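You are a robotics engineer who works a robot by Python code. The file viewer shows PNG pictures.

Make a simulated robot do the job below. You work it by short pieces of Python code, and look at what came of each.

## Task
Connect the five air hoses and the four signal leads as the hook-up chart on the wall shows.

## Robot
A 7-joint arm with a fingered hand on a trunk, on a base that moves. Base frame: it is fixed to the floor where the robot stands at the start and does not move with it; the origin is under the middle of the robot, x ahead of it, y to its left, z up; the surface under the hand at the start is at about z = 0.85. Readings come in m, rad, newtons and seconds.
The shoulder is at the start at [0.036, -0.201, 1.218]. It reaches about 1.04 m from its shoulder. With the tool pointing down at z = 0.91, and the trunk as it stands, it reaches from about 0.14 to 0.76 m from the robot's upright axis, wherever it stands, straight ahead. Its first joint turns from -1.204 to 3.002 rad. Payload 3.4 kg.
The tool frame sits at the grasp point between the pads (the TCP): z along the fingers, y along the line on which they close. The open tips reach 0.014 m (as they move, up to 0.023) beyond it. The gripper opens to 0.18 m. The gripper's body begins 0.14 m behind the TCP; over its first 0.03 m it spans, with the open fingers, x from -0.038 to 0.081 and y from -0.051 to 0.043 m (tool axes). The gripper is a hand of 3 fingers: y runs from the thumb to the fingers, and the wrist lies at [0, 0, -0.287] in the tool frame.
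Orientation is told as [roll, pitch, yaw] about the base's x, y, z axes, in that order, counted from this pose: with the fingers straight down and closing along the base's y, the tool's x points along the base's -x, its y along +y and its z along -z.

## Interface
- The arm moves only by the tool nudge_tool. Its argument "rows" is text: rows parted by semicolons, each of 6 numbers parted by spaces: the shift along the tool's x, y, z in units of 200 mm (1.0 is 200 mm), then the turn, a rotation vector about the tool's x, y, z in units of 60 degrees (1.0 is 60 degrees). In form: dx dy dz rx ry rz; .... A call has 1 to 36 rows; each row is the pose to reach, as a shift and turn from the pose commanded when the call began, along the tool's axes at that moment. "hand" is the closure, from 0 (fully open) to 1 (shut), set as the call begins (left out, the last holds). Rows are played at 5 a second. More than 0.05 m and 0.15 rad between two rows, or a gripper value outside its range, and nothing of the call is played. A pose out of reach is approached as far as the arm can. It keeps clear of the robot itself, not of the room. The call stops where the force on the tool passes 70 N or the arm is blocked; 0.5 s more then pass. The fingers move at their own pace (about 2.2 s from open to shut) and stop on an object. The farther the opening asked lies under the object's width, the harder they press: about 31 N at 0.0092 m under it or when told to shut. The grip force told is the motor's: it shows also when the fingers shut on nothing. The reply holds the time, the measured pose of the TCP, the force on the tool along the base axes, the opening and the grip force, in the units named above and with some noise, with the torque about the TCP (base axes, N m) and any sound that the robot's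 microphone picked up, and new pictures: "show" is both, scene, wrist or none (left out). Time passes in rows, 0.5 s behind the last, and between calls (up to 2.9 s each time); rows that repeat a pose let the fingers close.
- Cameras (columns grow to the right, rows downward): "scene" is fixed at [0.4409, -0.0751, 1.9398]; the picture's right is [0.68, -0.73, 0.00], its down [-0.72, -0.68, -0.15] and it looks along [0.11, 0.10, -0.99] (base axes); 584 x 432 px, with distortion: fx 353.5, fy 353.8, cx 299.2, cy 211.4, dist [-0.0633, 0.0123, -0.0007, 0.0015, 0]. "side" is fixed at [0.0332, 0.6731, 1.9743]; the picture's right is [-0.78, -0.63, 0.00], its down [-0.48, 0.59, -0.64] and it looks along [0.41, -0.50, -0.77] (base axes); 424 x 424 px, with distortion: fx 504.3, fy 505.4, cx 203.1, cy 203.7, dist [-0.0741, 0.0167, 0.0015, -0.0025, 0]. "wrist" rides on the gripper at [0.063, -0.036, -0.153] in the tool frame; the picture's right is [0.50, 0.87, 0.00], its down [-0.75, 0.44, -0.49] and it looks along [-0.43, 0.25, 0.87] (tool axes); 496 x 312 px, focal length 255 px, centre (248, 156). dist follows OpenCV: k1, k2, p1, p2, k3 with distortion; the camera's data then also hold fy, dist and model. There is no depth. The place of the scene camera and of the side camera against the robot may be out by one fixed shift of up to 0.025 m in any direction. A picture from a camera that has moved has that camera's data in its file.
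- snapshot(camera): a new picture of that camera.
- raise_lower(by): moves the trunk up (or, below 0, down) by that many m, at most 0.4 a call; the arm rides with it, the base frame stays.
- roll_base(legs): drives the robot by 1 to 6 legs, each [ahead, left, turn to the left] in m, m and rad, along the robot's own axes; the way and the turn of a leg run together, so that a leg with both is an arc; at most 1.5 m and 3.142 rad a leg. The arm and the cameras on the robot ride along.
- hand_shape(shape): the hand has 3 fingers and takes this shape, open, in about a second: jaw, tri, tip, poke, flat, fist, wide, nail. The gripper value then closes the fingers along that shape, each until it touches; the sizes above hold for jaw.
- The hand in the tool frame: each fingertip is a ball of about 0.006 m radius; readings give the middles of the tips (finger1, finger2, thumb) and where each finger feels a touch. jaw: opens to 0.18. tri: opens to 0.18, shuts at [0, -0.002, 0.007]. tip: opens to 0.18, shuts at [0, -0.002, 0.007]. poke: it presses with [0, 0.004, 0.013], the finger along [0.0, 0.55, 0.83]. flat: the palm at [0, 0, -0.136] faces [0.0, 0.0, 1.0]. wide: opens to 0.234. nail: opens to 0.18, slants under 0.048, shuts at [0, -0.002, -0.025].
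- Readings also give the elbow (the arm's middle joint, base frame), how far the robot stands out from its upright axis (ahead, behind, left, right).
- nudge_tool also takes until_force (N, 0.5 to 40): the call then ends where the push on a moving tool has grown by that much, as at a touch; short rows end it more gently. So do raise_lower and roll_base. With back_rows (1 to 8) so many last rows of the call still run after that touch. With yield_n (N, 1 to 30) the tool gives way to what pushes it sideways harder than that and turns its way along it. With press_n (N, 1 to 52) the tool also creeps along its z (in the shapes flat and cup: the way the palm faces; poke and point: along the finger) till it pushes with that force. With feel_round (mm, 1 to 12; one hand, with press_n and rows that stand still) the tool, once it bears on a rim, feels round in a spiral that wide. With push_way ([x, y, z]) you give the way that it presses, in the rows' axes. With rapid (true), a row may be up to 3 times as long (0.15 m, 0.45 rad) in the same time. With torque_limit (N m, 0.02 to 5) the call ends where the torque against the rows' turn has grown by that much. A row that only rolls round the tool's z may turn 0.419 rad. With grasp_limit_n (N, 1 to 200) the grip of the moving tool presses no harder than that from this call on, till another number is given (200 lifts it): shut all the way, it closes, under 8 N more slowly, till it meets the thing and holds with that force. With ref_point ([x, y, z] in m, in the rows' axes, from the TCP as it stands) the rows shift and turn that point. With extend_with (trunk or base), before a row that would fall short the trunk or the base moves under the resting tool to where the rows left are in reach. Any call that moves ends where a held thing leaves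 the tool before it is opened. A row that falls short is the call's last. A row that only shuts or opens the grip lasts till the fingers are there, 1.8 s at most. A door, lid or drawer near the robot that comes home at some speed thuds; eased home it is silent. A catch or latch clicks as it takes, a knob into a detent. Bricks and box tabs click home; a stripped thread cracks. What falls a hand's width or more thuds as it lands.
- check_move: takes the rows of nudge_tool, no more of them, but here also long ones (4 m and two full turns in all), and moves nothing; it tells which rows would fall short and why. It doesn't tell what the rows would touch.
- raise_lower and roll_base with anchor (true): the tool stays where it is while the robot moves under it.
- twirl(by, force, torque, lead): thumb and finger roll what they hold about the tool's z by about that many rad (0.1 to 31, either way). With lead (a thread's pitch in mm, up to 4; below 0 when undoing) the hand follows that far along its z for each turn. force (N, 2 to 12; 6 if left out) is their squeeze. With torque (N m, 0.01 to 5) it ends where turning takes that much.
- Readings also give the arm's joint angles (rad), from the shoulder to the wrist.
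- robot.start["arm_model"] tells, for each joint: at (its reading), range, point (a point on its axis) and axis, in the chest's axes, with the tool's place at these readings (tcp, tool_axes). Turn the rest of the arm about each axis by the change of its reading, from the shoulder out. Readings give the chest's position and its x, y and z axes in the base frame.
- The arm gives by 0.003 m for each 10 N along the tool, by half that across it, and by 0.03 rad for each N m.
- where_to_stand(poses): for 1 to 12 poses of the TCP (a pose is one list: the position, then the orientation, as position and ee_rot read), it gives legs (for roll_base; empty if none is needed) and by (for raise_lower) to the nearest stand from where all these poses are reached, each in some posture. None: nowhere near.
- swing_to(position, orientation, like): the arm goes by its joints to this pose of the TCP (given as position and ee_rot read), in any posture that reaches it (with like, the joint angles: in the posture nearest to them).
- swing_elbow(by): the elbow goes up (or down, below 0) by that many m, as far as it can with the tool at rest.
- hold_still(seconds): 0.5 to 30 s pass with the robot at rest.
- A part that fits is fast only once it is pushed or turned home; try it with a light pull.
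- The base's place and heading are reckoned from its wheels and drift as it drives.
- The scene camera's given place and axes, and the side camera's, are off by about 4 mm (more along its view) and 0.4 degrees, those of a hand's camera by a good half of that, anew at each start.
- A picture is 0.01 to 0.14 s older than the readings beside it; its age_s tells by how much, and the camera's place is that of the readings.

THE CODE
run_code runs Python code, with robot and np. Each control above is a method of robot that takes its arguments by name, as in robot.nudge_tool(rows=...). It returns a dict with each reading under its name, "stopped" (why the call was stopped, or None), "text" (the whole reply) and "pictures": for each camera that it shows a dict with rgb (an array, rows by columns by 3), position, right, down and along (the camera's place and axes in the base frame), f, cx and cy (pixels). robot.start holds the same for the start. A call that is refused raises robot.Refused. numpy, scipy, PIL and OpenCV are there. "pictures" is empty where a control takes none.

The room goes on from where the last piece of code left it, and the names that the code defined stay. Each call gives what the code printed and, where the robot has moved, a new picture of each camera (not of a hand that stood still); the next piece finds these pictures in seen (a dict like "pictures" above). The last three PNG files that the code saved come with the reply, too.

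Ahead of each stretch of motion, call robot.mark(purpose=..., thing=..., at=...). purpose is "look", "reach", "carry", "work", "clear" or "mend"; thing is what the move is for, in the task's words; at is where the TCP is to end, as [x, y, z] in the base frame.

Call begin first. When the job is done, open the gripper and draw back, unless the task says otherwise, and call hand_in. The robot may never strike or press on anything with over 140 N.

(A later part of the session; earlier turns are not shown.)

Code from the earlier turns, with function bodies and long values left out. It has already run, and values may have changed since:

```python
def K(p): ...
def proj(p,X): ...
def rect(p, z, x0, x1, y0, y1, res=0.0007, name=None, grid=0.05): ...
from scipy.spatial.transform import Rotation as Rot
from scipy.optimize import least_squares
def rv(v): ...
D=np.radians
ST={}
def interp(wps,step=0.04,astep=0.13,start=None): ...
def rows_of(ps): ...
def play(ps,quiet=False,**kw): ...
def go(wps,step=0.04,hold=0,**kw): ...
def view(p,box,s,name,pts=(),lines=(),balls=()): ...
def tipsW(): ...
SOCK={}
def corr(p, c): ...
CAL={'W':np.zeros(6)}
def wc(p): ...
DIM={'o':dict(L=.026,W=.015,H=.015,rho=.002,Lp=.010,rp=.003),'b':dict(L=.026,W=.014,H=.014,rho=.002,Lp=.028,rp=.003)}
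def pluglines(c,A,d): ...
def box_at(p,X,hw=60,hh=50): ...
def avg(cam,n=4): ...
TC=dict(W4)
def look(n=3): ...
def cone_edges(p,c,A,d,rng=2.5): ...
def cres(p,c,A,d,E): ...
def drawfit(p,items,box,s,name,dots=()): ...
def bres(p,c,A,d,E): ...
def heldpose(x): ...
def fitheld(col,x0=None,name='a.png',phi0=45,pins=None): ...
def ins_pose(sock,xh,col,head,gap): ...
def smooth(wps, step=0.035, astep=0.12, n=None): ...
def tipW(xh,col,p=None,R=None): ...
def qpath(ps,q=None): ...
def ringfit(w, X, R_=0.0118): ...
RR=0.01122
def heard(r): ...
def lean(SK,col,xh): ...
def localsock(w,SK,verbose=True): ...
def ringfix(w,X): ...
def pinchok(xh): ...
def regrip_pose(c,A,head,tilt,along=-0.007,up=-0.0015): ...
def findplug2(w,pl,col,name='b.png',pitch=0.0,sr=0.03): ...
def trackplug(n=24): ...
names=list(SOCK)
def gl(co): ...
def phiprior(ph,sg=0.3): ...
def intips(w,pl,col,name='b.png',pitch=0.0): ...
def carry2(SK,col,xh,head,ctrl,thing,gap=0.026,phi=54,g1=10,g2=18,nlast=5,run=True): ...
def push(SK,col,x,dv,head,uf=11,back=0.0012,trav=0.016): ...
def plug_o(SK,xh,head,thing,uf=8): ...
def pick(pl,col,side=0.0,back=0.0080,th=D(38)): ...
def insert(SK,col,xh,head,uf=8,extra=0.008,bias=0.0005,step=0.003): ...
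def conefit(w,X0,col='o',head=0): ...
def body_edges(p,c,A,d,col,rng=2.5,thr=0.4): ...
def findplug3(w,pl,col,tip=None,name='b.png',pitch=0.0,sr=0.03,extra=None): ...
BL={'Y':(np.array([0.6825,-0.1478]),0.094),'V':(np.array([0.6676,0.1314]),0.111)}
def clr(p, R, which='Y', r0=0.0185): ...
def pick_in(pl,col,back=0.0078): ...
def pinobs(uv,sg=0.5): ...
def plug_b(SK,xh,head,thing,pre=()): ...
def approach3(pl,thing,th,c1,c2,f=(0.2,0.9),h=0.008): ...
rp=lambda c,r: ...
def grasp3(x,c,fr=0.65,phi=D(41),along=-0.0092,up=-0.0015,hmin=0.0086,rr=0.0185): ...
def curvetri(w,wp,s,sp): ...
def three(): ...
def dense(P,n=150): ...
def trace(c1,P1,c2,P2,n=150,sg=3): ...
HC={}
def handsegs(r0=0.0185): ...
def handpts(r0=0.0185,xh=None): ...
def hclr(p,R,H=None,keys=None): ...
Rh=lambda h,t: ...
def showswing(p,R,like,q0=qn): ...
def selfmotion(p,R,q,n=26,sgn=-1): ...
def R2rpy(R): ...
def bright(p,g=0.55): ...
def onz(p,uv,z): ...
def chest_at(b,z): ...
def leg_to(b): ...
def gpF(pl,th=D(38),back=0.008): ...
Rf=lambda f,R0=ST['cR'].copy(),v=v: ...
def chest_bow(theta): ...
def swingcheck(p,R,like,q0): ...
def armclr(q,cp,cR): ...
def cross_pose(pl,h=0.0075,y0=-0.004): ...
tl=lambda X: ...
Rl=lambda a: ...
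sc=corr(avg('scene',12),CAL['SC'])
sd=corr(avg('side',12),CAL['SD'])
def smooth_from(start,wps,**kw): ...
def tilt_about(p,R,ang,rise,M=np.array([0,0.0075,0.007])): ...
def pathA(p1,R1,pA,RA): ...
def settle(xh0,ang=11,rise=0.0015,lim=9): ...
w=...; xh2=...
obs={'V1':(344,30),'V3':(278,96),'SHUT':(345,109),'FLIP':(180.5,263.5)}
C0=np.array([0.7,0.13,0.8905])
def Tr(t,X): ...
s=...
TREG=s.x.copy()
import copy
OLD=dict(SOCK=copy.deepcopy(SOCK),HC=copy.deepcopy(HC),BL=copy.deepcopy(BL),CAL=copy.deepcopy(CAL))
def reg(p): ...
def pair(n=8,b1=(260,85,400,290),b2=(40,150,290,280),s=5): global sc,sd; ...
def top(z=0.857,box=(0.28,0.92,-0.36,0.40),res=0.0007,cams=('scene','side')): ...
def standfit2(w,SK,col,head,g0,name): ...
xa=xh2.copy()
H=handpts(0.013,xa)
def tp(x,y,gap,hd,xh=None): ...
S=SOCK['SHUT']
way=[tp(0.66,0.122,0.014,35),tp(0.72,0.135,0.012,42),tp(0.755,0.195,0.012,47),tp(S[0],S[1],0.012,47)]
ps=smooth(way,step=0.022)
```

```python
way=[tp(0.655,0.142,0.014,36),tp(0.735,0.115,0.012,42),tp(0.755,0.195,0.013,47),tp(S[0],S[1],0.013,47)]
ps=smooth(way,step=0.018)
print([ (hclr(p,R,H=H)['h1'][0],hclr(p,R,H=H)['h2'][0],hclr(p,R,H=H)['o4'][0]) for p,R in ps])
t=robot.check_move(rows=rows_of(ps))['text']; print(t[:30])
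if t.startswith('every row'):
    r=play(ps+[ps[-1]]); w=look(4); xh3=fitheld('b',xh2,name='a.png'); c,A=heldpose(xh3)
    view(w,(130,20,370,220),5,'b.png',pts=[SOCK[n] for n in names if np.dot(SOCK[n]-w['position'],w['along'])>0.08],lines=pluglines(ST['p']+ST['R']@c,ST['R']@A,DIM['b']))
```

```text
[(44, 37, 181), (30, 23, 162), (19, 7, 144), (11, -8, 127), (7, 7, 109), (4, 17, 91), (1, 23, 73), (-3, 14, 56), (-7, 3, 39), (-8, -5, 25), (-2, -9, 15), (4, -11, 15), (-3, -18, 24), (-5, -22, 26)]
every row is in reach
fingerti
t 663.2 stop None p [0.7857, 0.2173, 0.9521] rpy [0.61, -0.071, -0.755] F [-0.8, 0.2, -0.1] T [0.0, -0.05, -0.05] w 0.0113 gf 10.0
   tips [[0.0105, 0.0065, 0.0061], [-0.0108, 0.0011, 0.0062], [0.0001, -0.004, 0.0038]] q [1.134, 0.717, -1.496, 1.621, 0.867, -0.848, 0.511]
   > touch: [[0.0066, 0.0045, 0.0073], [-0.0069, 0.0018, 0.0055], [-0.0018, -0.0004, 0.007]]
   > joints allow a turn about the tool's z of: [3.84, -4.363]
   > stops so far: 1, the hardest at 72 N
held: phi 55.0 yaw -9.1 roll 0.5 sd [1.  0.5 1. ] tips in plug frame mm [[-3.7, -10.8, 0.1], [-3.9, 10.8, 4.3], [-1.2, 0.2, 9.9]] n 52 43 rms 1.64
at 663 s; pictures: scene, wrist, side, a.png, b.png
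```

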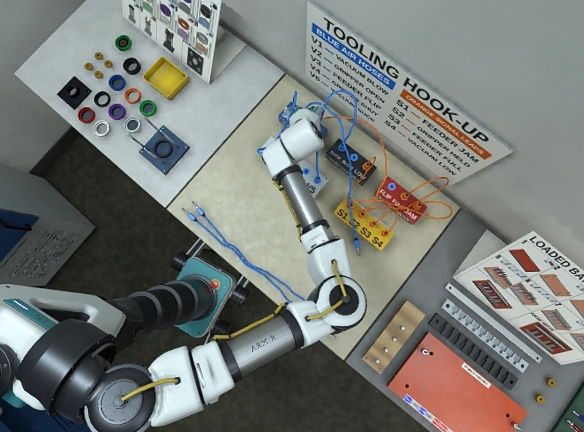

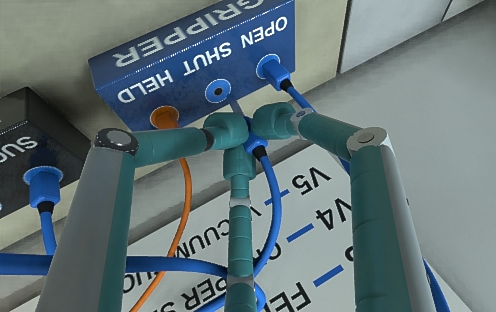

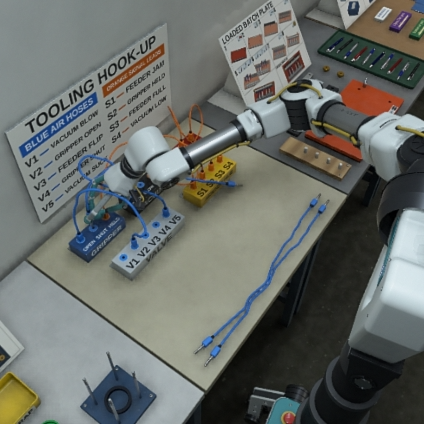

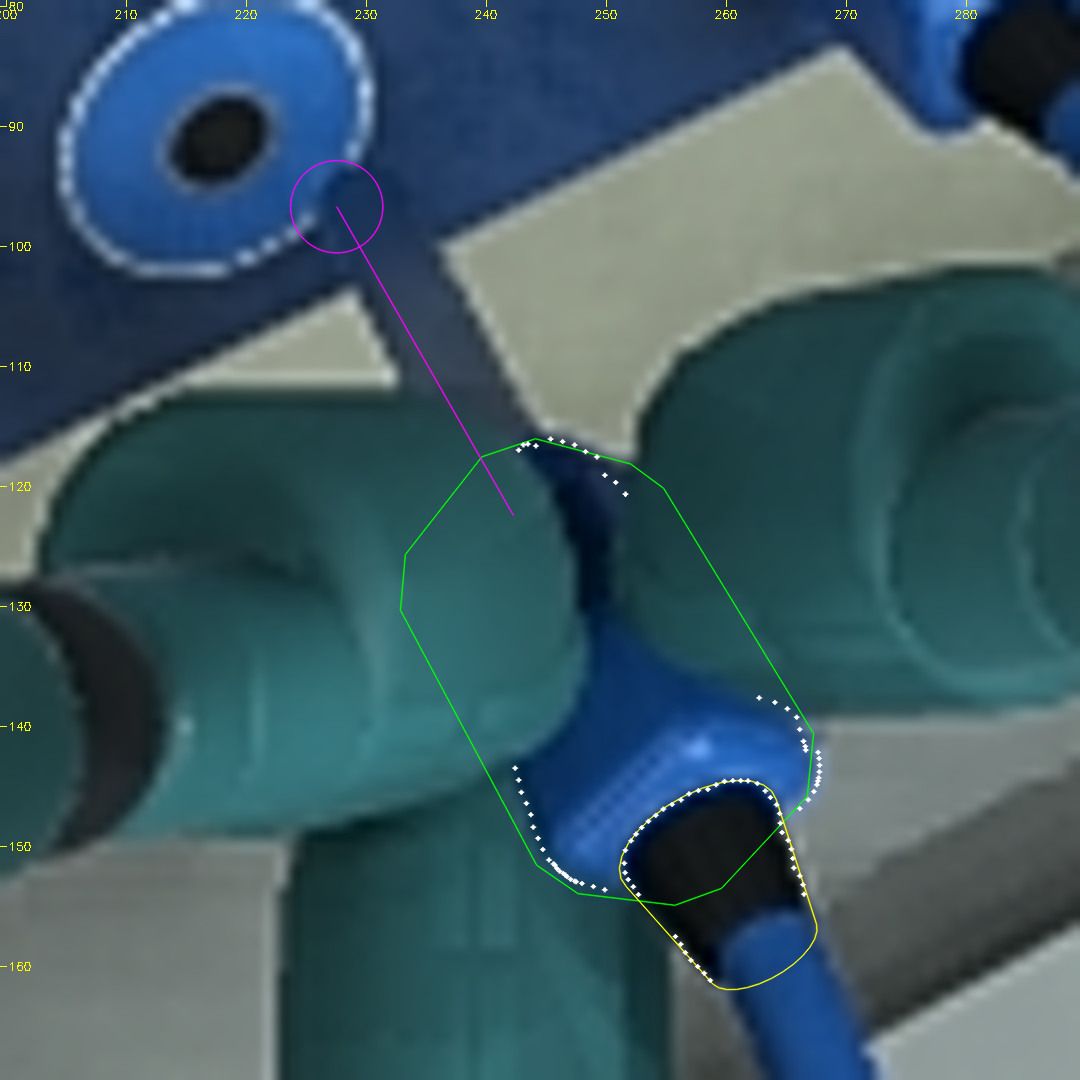

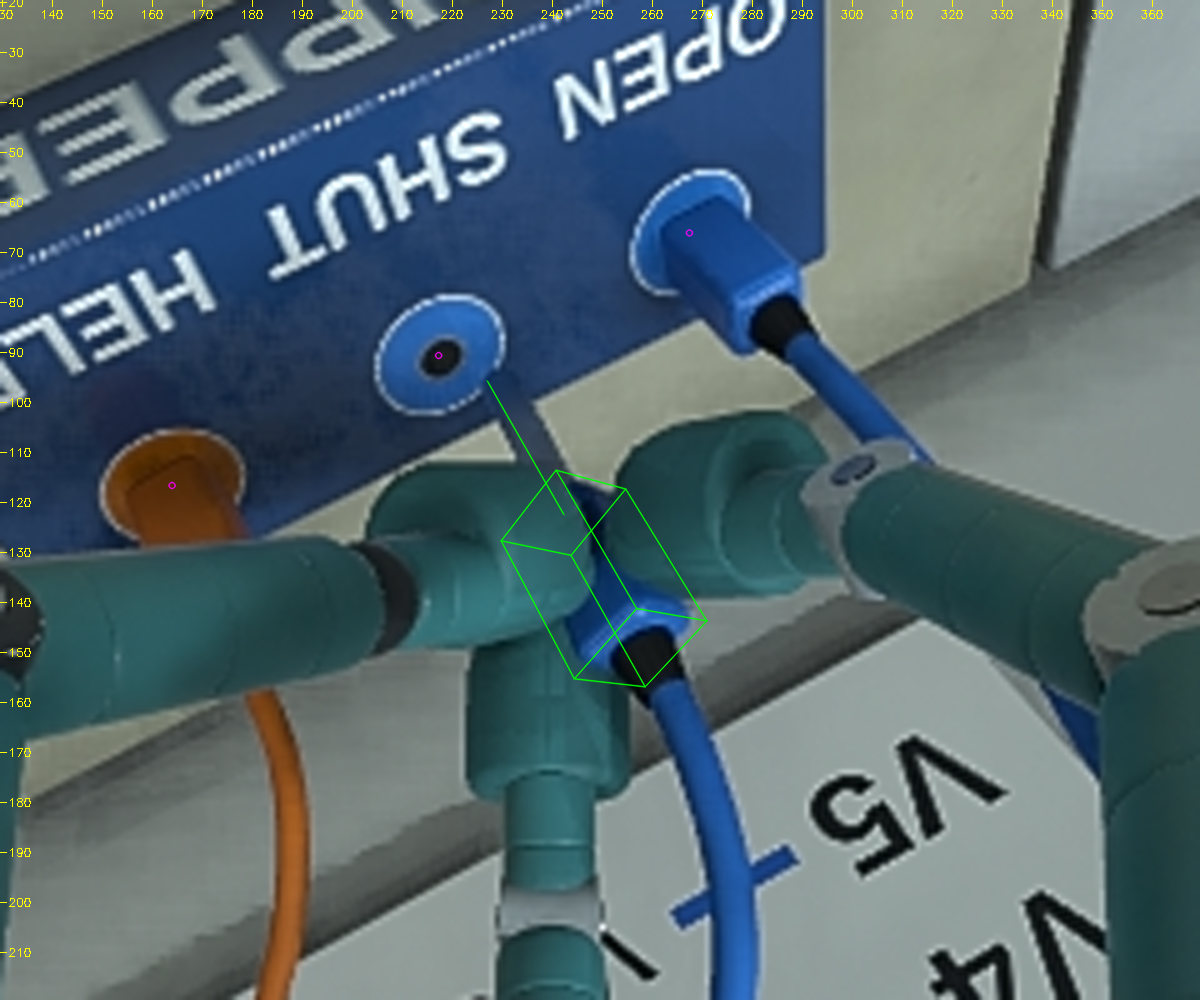

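```python
pair(b1=(270,70,410,280),b2=(50,110,270,270),s=5)
W8=avg('wrist',10); im=W8['rgb'][85:125,215:255].astype(float); im=np.clip((im-15)*3.0,0,255).astype(np.uint8)
q=dict(W8); q['rgb']=np.clip((W8['rgb'].astype(float)-15)*3.0,0,255).astype(np.uint8); view(q,(215,85,255,125),22,'c.png')
```

```text
at 663 s; pictures: a.png, b.png, c.png
```

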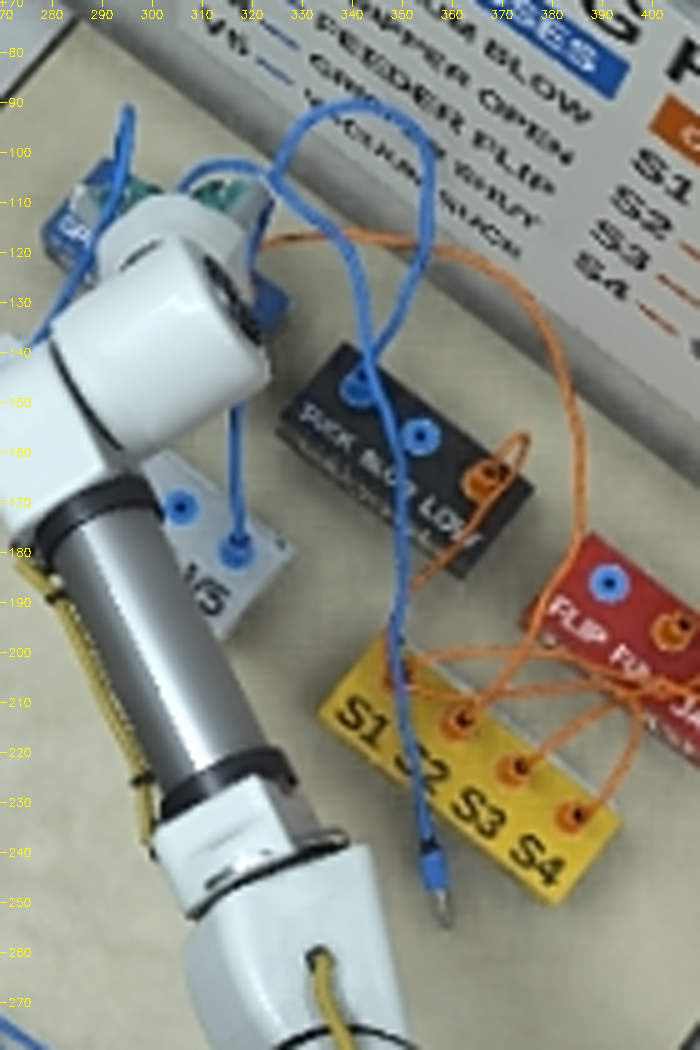

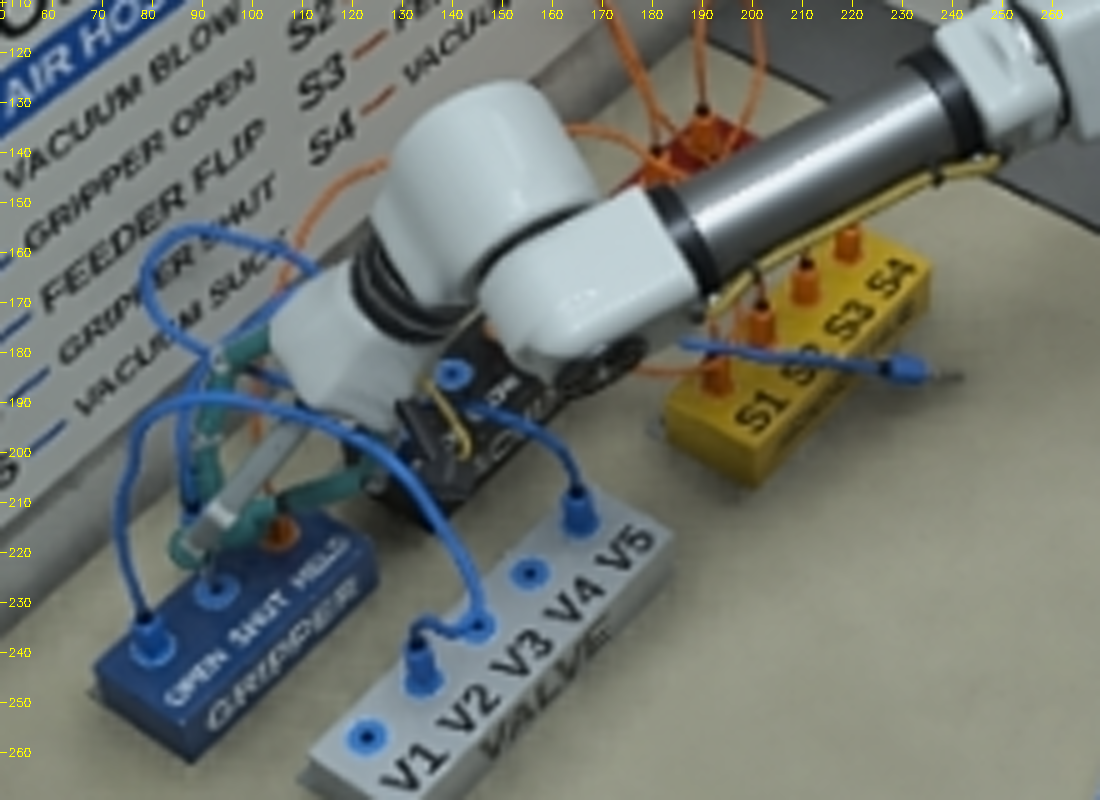

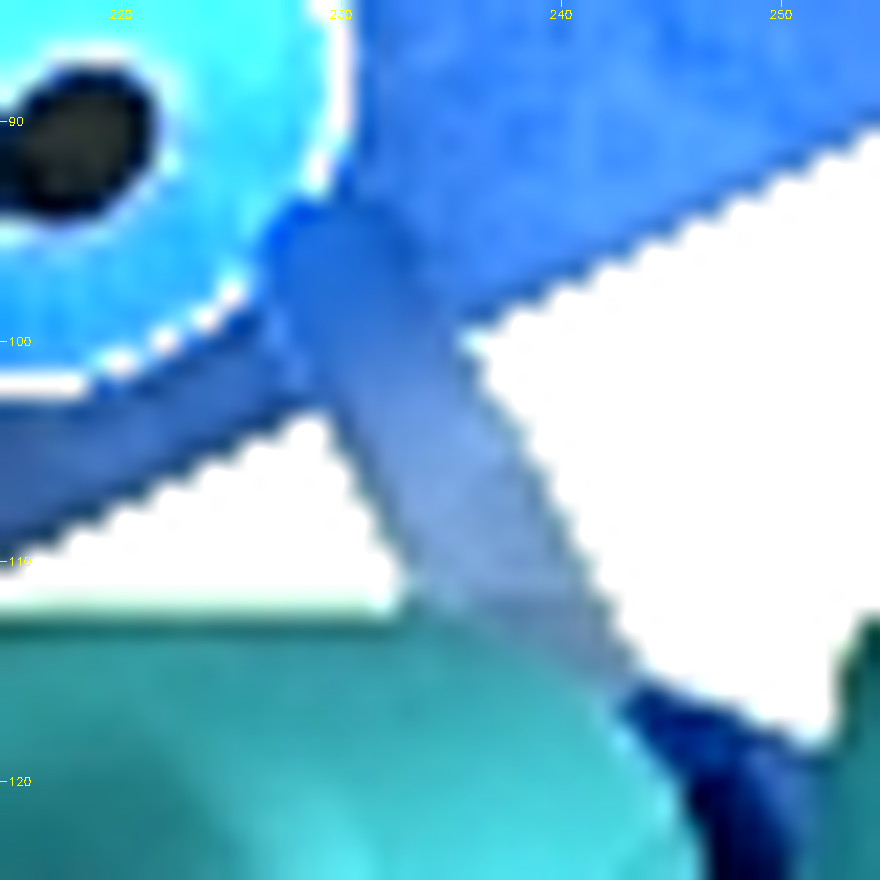

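```python
def fitheld2(col,x0,name='a.png',pins=None,sy=0.06,sr=0.15):
    p=corr(dict(TC,rgb=ST['W']['rgb']),CAL['W']); d=DIM[col]; T=np.array(ST['r']['fingertips']); M=(T[0]+T[1])/2; x=np.array(x0,float)
    for it in range(7):
        c,A=heldpose(x); rg=4 if it<2 else 2
        E=(body_edges(p,c,A,d,col,rng=rg),cone_edges(p,c,A,d,rng=rg)); xs=x.copy()
        def f(x):
            c,A=heldpose(x); Tp=(T-c)@A
            o=[bres(p,c,A,d,E[0])/0.4,cres(p,c,A,d,E[1])/0.5,[np.dot(M-c,A[:,1])/0.0002,x[4]/sy,x[5]/sr,(x[3]-xs[3])/0.1]]
            if pins is not None: o.append(pins(p,c,A,d))
            return np.concatenate(o)
        s=least_squares(f,x,x_scale=[.001]*3+[.05]*3,loss='soft_l1',f_scale=1); x=s.x
    c,A=heldpose(x); sd_=np.sqrt(np.diag(np.linalg.inv(s.jac.T@s.jac)))
    print('held: phi %.1f yaw %.1f roll %.1f'%tuple(np.degrees(x[3:])),'sd',np.degrees(sd_[3:]).round(1),'tips',((T-c)@A*1e3).round(1).tolist(),'n',len(E[0][0]),len(E[1][0]),'rms',np.std(s.fun).round(2))
    if name: drawfit(p,[(c,A,d)],(200,80,290,170),12,name,dots=np.vstack([E[0][1],E[1][1]]))
    return x
pn=pinobs(np.array([229.8,97.3]),0.12)
x1=fitheld('b',xh3,pins=pn,name='b.png'); print((tipW(x1,'b')*1e3).round(1))
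x2=fitheld2('b',x1,pins=pn); print((tipW(x2,'b')*1e3).round(1), (ST['R']@heldpose(x2)[1][:,0]).round(3))
S=localsock(wc(ST['W']),'SHUT'); print(S*1e3)
for x in (x1,x2):
    p,R=ins_pose(S,x,'b',D(47),0.005); print(((p-ST['p'])*1e3).round(1),np.degrees(Rot.from_matrix(R@ST['R'].T).as_rotvec()).round(1))
```

```text
held: phi 57.2 yaw -9.2 roll 0.0 sd [0.2 0.1 0.8] tips in plug frame mm [[-3.7, -10.8, 0.4], [-4.2, 10.7, 4.9], [-1.7, 0.1, 10.5]] n 60 43 rms 1.6
[790.1 227.2 904.1]
held: phi 55.6 yaw -9.9 roll 8.3 sd [0.4 0.3 2. ] tips [[-5.5, -11.9, 4.6], [-6.1, 10.0, 5.9], [-3.4, 0.4, 12.9]] n 61 42 rms 0.59
[792.  227.8 902.1] [-0.056  0.085 -0.995]
  ring OPEN [ 0.5  0.3 -0. ] 11.22 54
  ring SHUT [ 0.8  0.4 -0.4] 11.16 66
  ring HELD [0.2 0.1 0.9] 11.41 61
[793.39432329 222.85105054 889.53762818]
[ 1.4  0.1 -9. ] [-5.1 -2.1  0.1]
[-0.3 -1.9 -7.3] [-4.6 -3.6  8.5]
at 663 s; pictures: b.png, a.png
```

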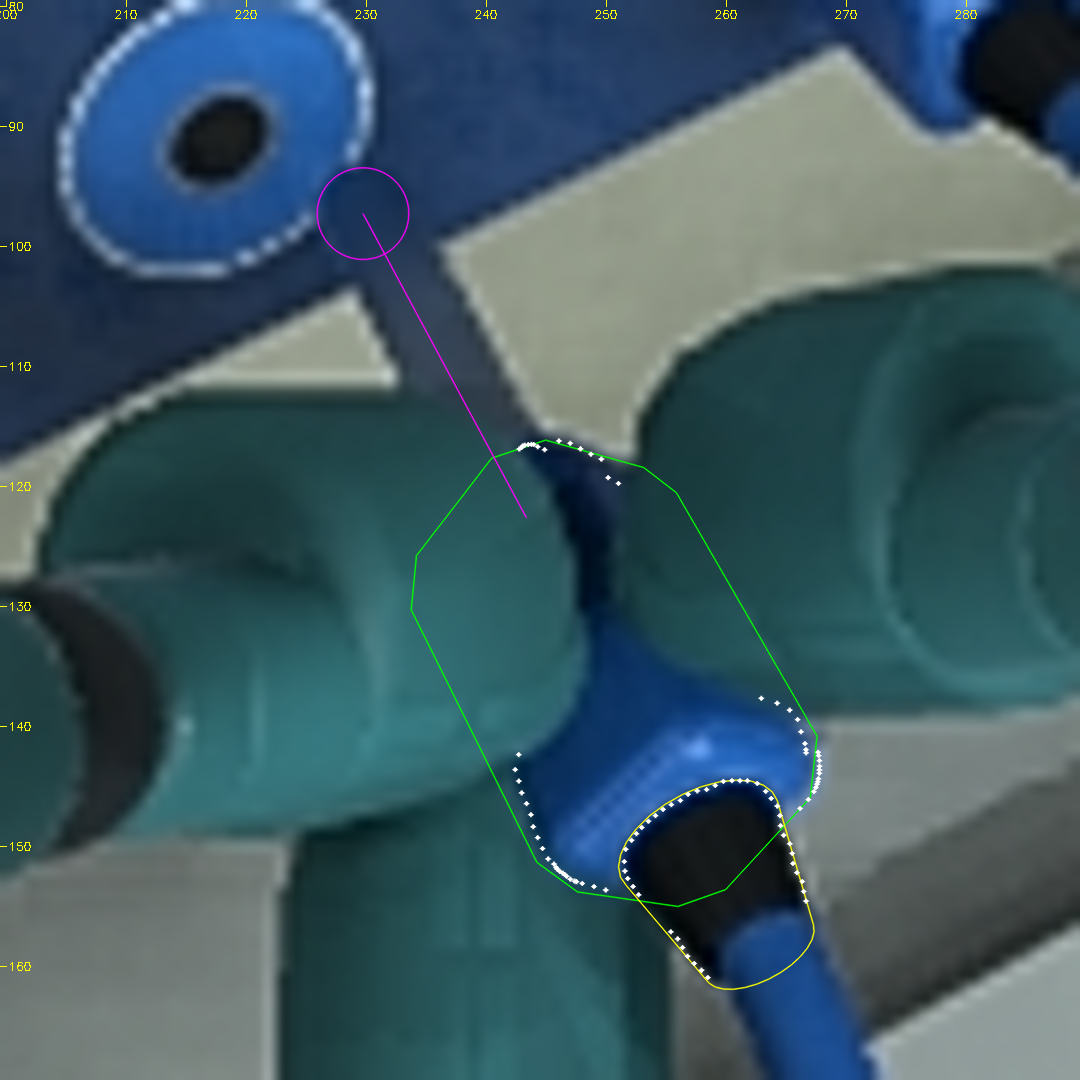

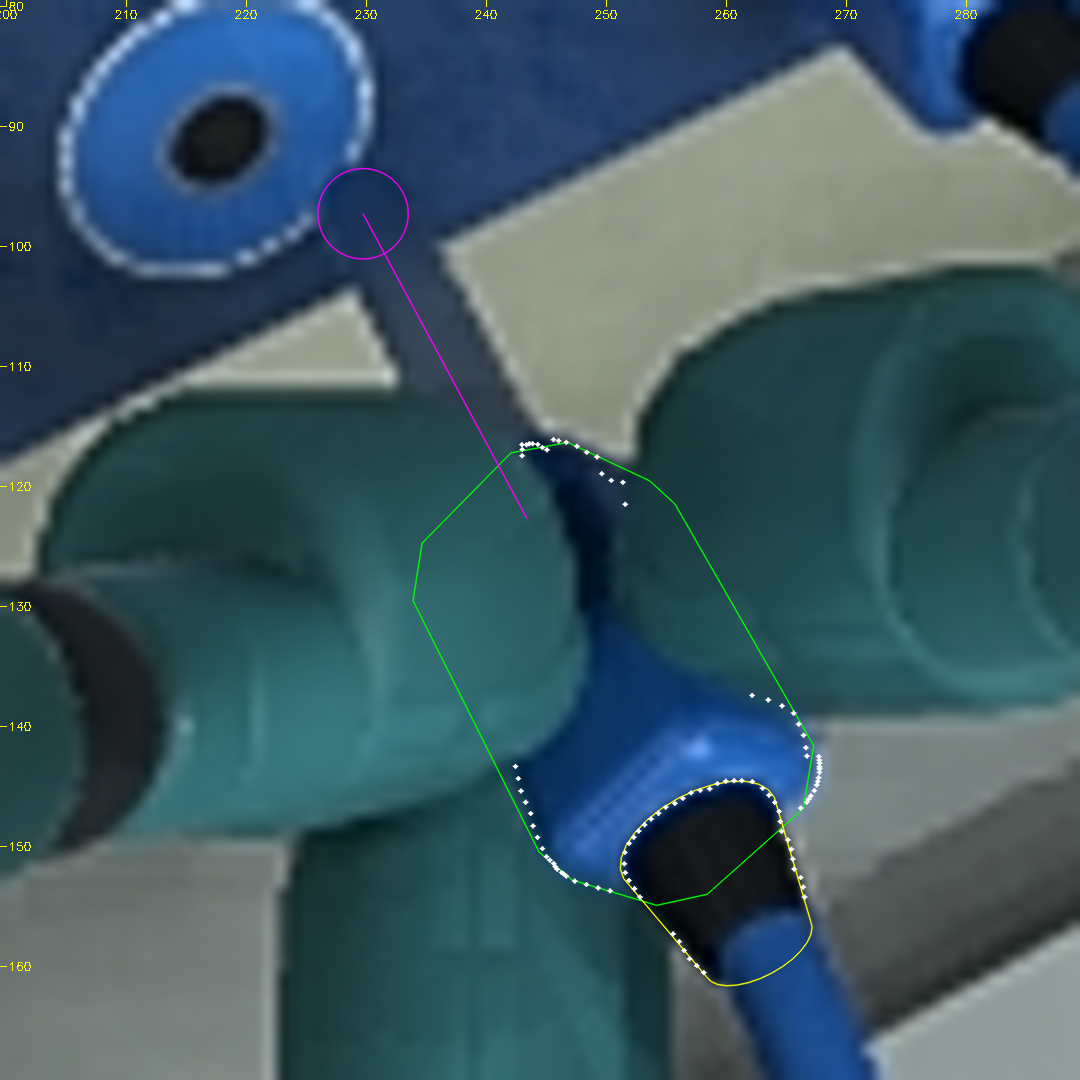

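```python
xx=x1+0.35*(x2-x1); xx[5]=0; HEAD=D(47); ST['S']=S
robot.mark(purpose='work',thing='air hose 3: push plug into GRIPPER SHUT',at=ins_pose(S,xx,'b',HEAD,-0.030)[0].tolist())
r=go([ins_pose(S,xx,'b',HEAD,0.005)+(0.006,),ins_pose(S,xx,'b',HEAD,-0.021)+(0.0045,)],until_force=6)
x,dv=lean('SHUT','b',xx)
```

```text
t 665.6 stop stopped in row 8: the force on the tool changed by as much as was asked; the commanded pose now lies on the row's line, as far along as the tool got p [0.7861, 0.2171, 0.9257] rpy [0.58, -0.164, -0.75] F [0.0, -0.6, -3.6] T [0.0, 0.02, 0.0] w 0.0113 gf 9.9
   tips [[0.0105, 0.0051, 0.006], [-0.0108, 0.0011, 0.0062], [0.0001, -0.004, 0.0038]] q [1.115, 0.674, -1.546, 1.587, 0.742, -0.871, 0.56]
   > touch: [[0.0066, 0.0037, 0.0068], [-0.0063, 0.0015, 0.0062], [-0.0016, -0.0013, 0.0068]]
   > joints allow a turn about the tool's z of: [3.84, -4.363]
   > stops so far: 1, the hardest at 72 N
   > stopped in row 8: the force on the tool changed by as much as was asked; the commanded pose now lies on the row's line, as far along as the tool got
  ring OPEN [1.2 0.3 0.1] 11.24 55
  ring SHUT [ 1.4  0.4 -0.2] 11.1 44
held: phi 57.0 yaw -4.7 roll 0.0 sd [1.1 1.8 0.8] tips in plug frame mm [[-3.0, -10.7, 0.3], [-2.4, 10.7, 3.5], [-0.7, -0.1, 9.1]] n 48 41 rms 1.0
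rear-S [-2.2 -0.7 42.9] axis [ 0.063 -0.052 -0.997] tip-S [  1.3  -3.7 -12.9]
at 666 s; pictures: scene, wrist, side, a.png
```

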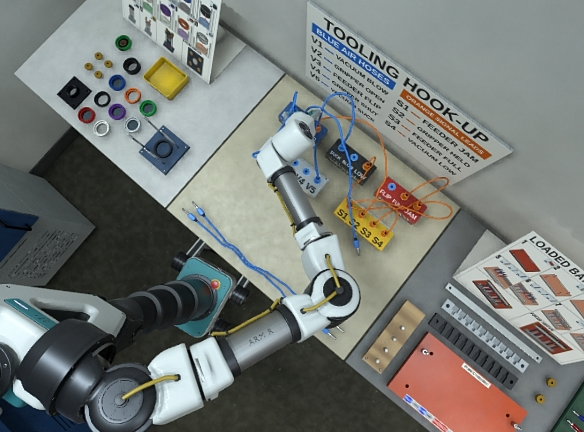

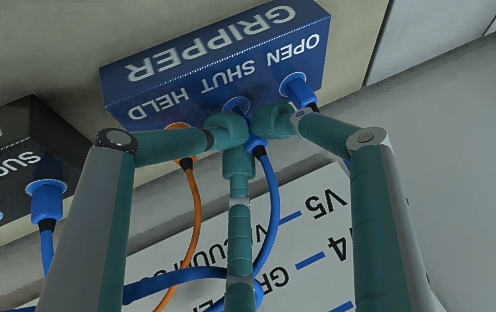

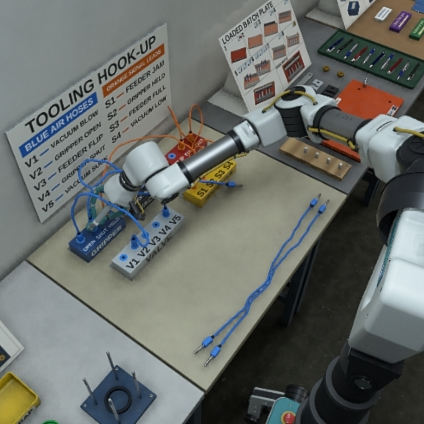

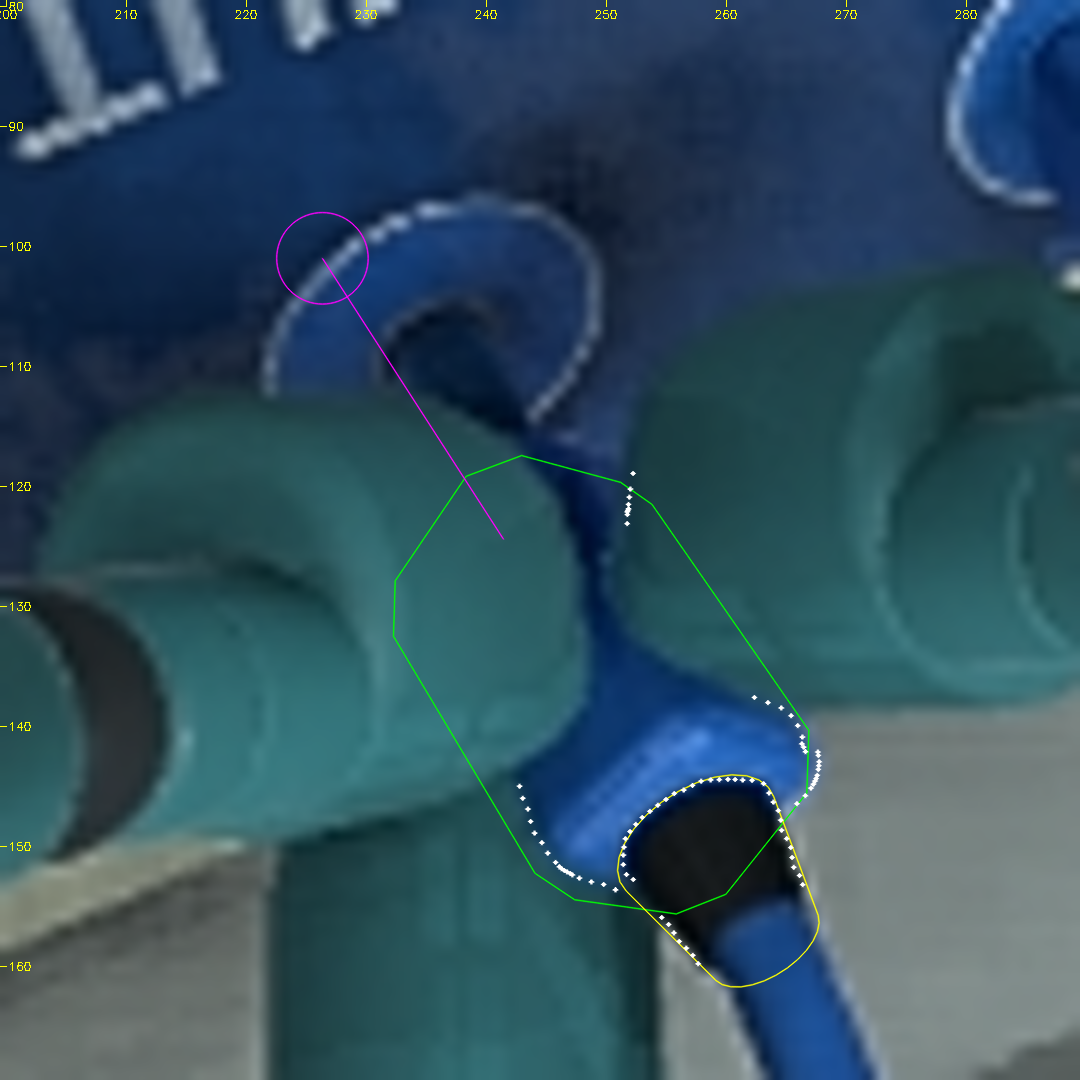

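```python
p0,Rr=ST['cp'].copy(),ST['cR'].copy(); hd=np.array([np.cos(HEAD),np.sin(HEAD),0]); e=np.array([0.0006,0.0002,0]); dn=dv[2]-0.026+0.0095
r=go([(p0+e-[0,0,0.008],Rr,0.004),(p0+e-hd*0.0003-[0,0,dn],Rr,0.0035)],until_force=18,grasp_limit_n=17); sn=heard(r); print(sn)
x,dv=lean('SHUT','b',xx)
```

```text
t 667.9 stop stopped in row 9: the force on the tool changed by as much as was asked; the commanded pose now lies on the row's line, as far along as the tool got p [0.7842, 0.2161, 0.9186] rpy [0.587, -0.168, -0.749] F [-8.3, -2.1, 3.4] T [0.01, -0.05, 0.02] w 0.0107 gf 17.3
   tips [[0.0092, 0.0064, 0.006], [-0.0092, -0.0039, 0.0052], [-0.0005, 0.0001, 0.0019]] q [1.096, 0.67, -1.539, 1.573, 0.724, -0.857, 0.557]
   > touch: [[0.0057, 0.0059, 0.0068], [-0.0074, -0.002, 0.0091], [-0.0019, 0.0003, 0.0053]]
   > joints allow a turn about the tool's z of: [3.84, -4.363]
   > stops so far: 1, the hardest at 72 N
   > stopped in row 9: the force on the tool changed by as much as was asked; the commanded pose now lies on the row's line, as far along as the tool got
[]
  ring OPEN [2.5 2.1 0.1] 11.31 37
held: phi 53.7 yaw -8.9 roll 0.6 sd [1.  1.4 1.1] tips in plug frame mm [[2.1, -9.6, -0.1], [4.6, 9.5, 8.5], [1.0, 0.1, 7.3]] n 41 47 rms 1.74
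rear-S [-4.  -1.6 42.1] axis [-0.022 -0.041 -0.999] tip-S [ -5.2  -3.9 -13.8]
at 668 s; pictures: scene, wrist, side, a.png
```

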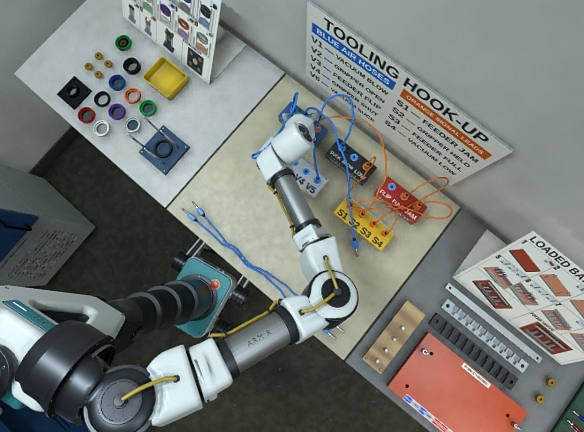

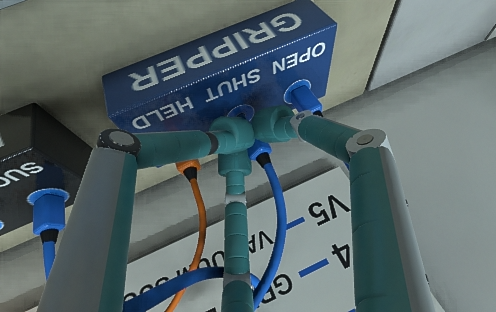

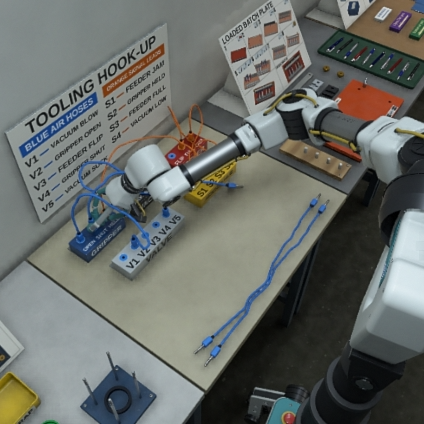

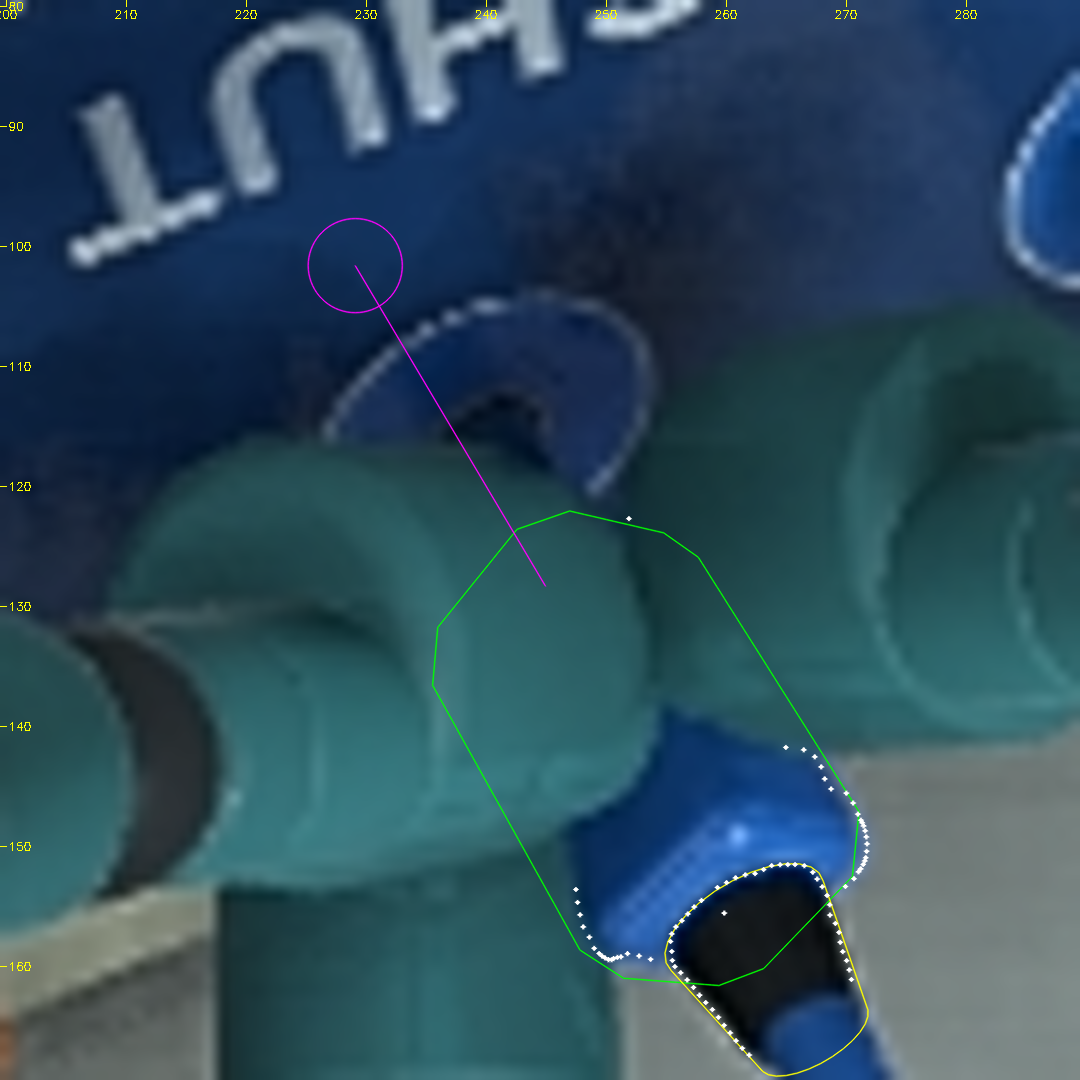

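```python
def held_for(along,up,phi,M=np.array([0,0.0055,0.0065])):
    x=np.array([0,0,0,D(phi),0,0.]); c,A=heldpose(x); c=M-A[:,0]*along-A[:,2]*up; x[:3]=c-A[:,0]*0.013; return x
XR=held_for(-0.007,-0.001,53); S=SOCK['SHUT']+[0.0012,0.0004,-0.0002]
p,R=ins_pose(S,XR,'b',D(45),-0.0135); print(((p-ST['p'])*1e3).round(1),np.degrees(Rot.from_matrix(R@ST['R'].T).as_rotvec()).round(1))
robot.mark(purpose='mend',thing='air hose 3: fresh grip on the plug in GRIPPER SHUT',at=p.tolist())
p0,R0=ST['cp'].copy(),ST['cR'].copy()
r=play([(p0,R0)]*2+interp([(p,R)],0.004,0.05)+[(p,R)],hand=0.855,grasp_limit_n=12)
w=look(6); xs=standfit2(w,'SHUT','b',D(40),0.0165,'a.png')
view(w,(170,60,330,200),7,'b.png')
```

```text
[4.1 1.  8.2] [ 9.1  4.6 -1.8]
t 671.1 stop None p [0.7914, 0.2184, 0.9232] rpy [0.642, 0.004, -0.783] F [-0.6, 1.2, -0.3] T [0.01, -0.06, 0.01] w 0.0263 gf 0.0
   tips [[0.0165, 0.0101, 0.0069], [-0.0157, 0.0092, 0.0076], [0.0009, -0.0204, 0.0072]] q [1.084, 0.705, -1.484, 1.548, 0.895, -0.744, 0.503]
   > joints allow a turn about the tool's z of: [3.84, -4.538]
   > stops so far: 1, the hardest at 72 N
SHUT gap mm 15.0 [48.9 -0.1 -0. ]
at 671 s; pictures: scene, wrist, side, a.png, b.png
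```

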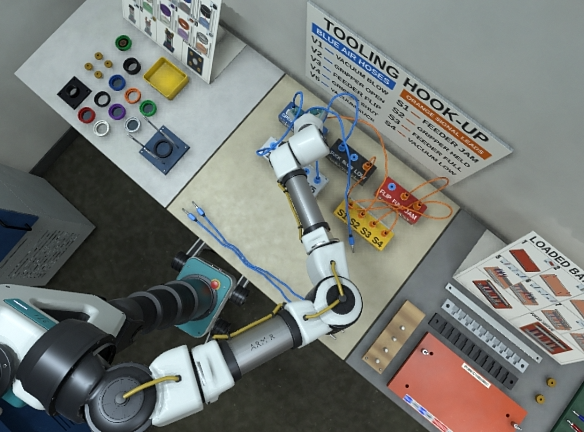

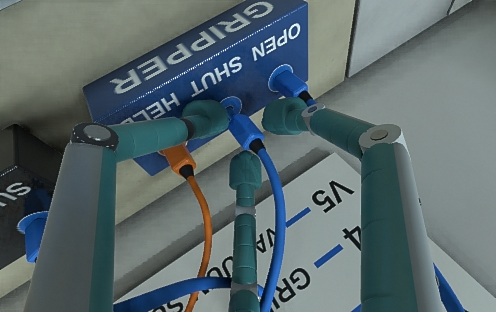

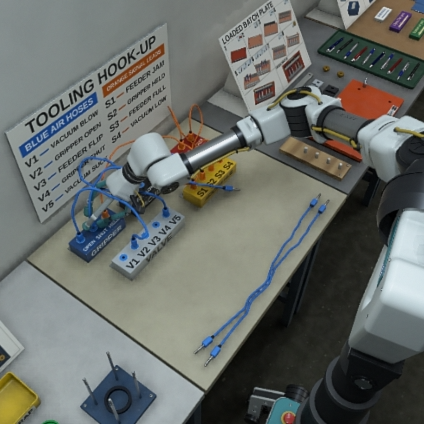

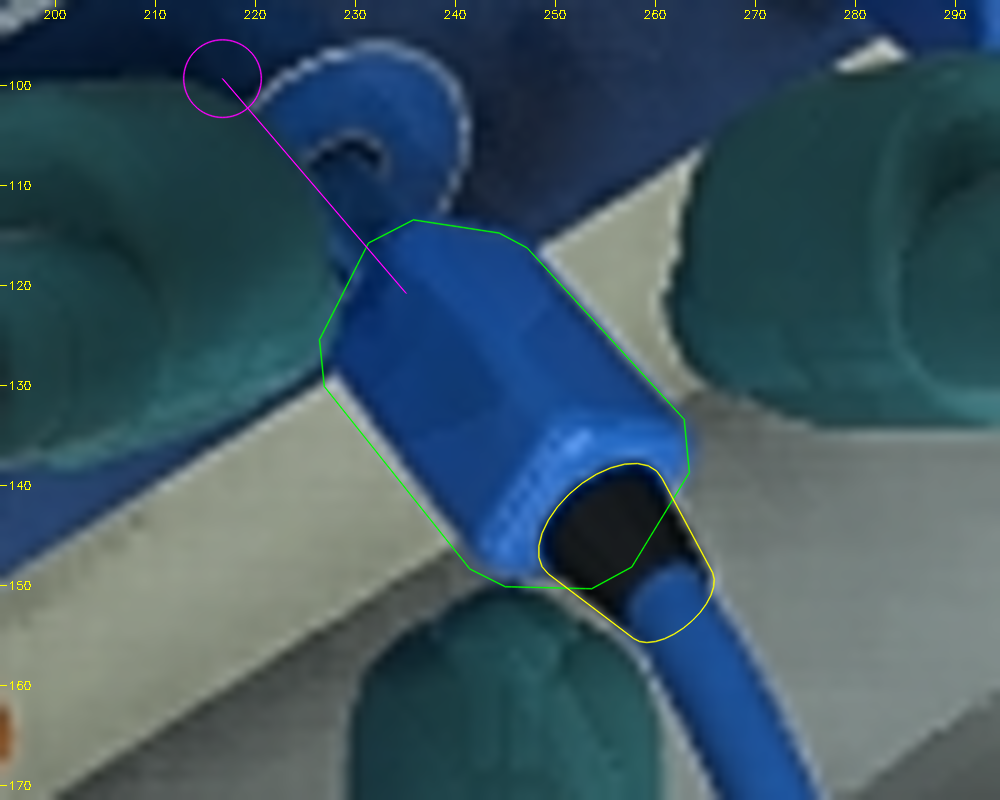

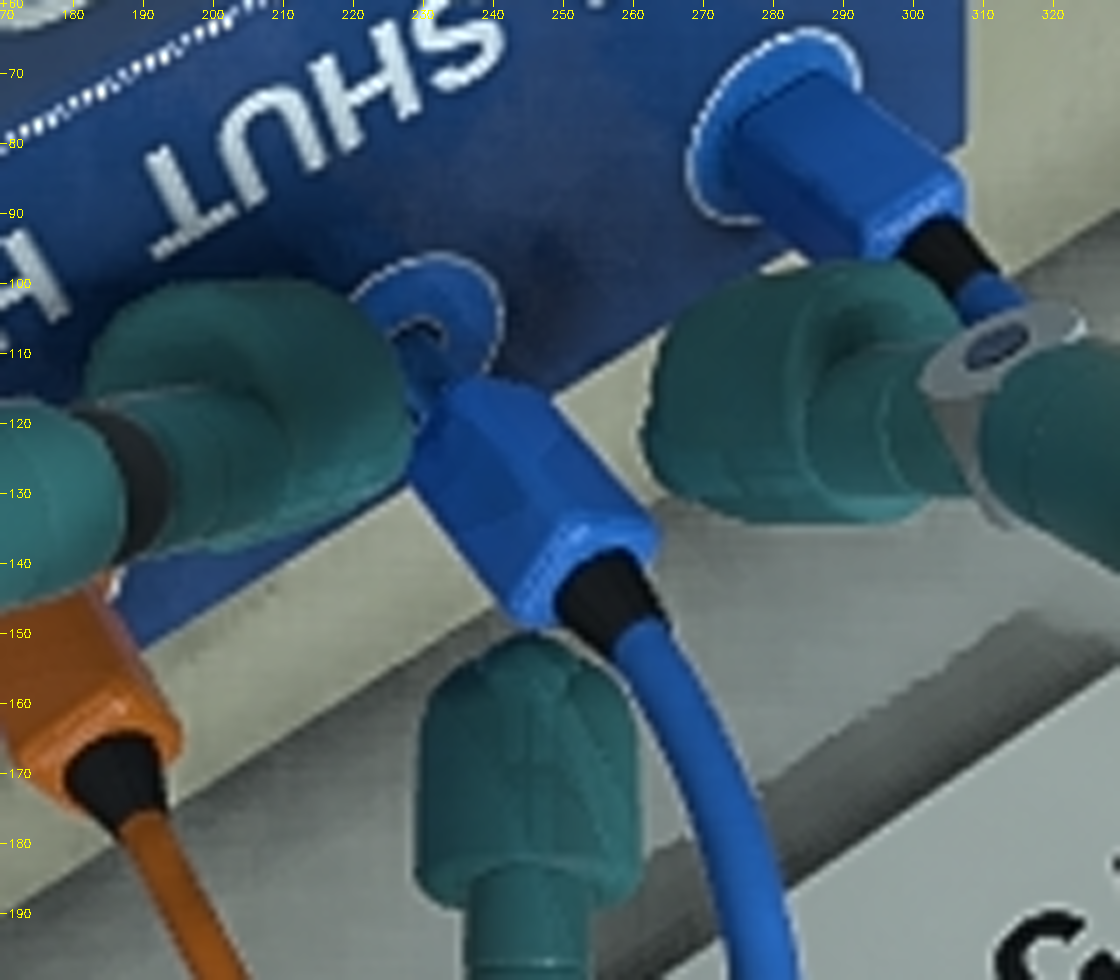

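```python
def standfit3(w,S,col,head,g0,name='a.png',st=0.03):
    d=DIM[col]; x=np.array([g0,head,0,0])
    def pose(x):
        a=np.array([0,0,-1.]); up=-np.array([np.cos(x[1]),np.sin(x[1]),0]); A=rv([x[2],x[3],0])@np.stack([a,np.cross(up,a),up],1)
        return S-A[:,0]*(x[0]+d['L']/2),A
    for it in range(6):
        c,A=pose(x); E=(body_edges(w,c,A,d,col,rng=3 if it<2 else 2),cone_edges(w,c,A,d,rng=3))
        s=least_squares(lambda y:np.r_[bres(w,*pose(y),d,E[0])/0.4,cres(w,*pose(y),d,E[1])/0.5,(y[1]-head)/0.3,y[2:]/st],x,x_scale=[.001,.05,.02,.02],loss='soft_l1',f_scale=1); x=s.x
    c,A=pose(x); print('gap mm',round(x[0]*1e3,1),'head/tilt',np.degrees(x[1:]).round(1),'rms',np.std(s.fun).round(2),'tips',((np.array(tipsW())-c)@A*1e3).round(1).tolist())
    if name: drawfit(w,[(c,A,d)],box_at(w,c,50,40),10,name)
    return x,c,A
S=localsock(w,'SHUT'); o=ringfix(w,S); print((S-SOCK['SHUT'])*1e3,o and ((o[0]-SOCK['SHUT'])*1e3,o[1]))
S2=o[0] if o and o[1]>25 else S
xs,c,A=standfit3(w,S2,'b',D(45),0.016)
```

```text
ring OPEN [1.5 2.3 0.1] 11.31 45
  ring SHUT [ 1.7  2.2 -0. ] 11.16 31
[1.5984796  2.27137159 0.06899346] (array([1.66991799, 2.13140726, 0.06899346]), 58)
gap mm 12.6 head/tilt [44.4  1.4  2.1] rms 0.8 tips [[-9.8, -15.9, -5.5], [-10.1, 16.3, -5.5], [8.3, 0.8, 18.4]]
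at 671 s; pictures: a.png
```

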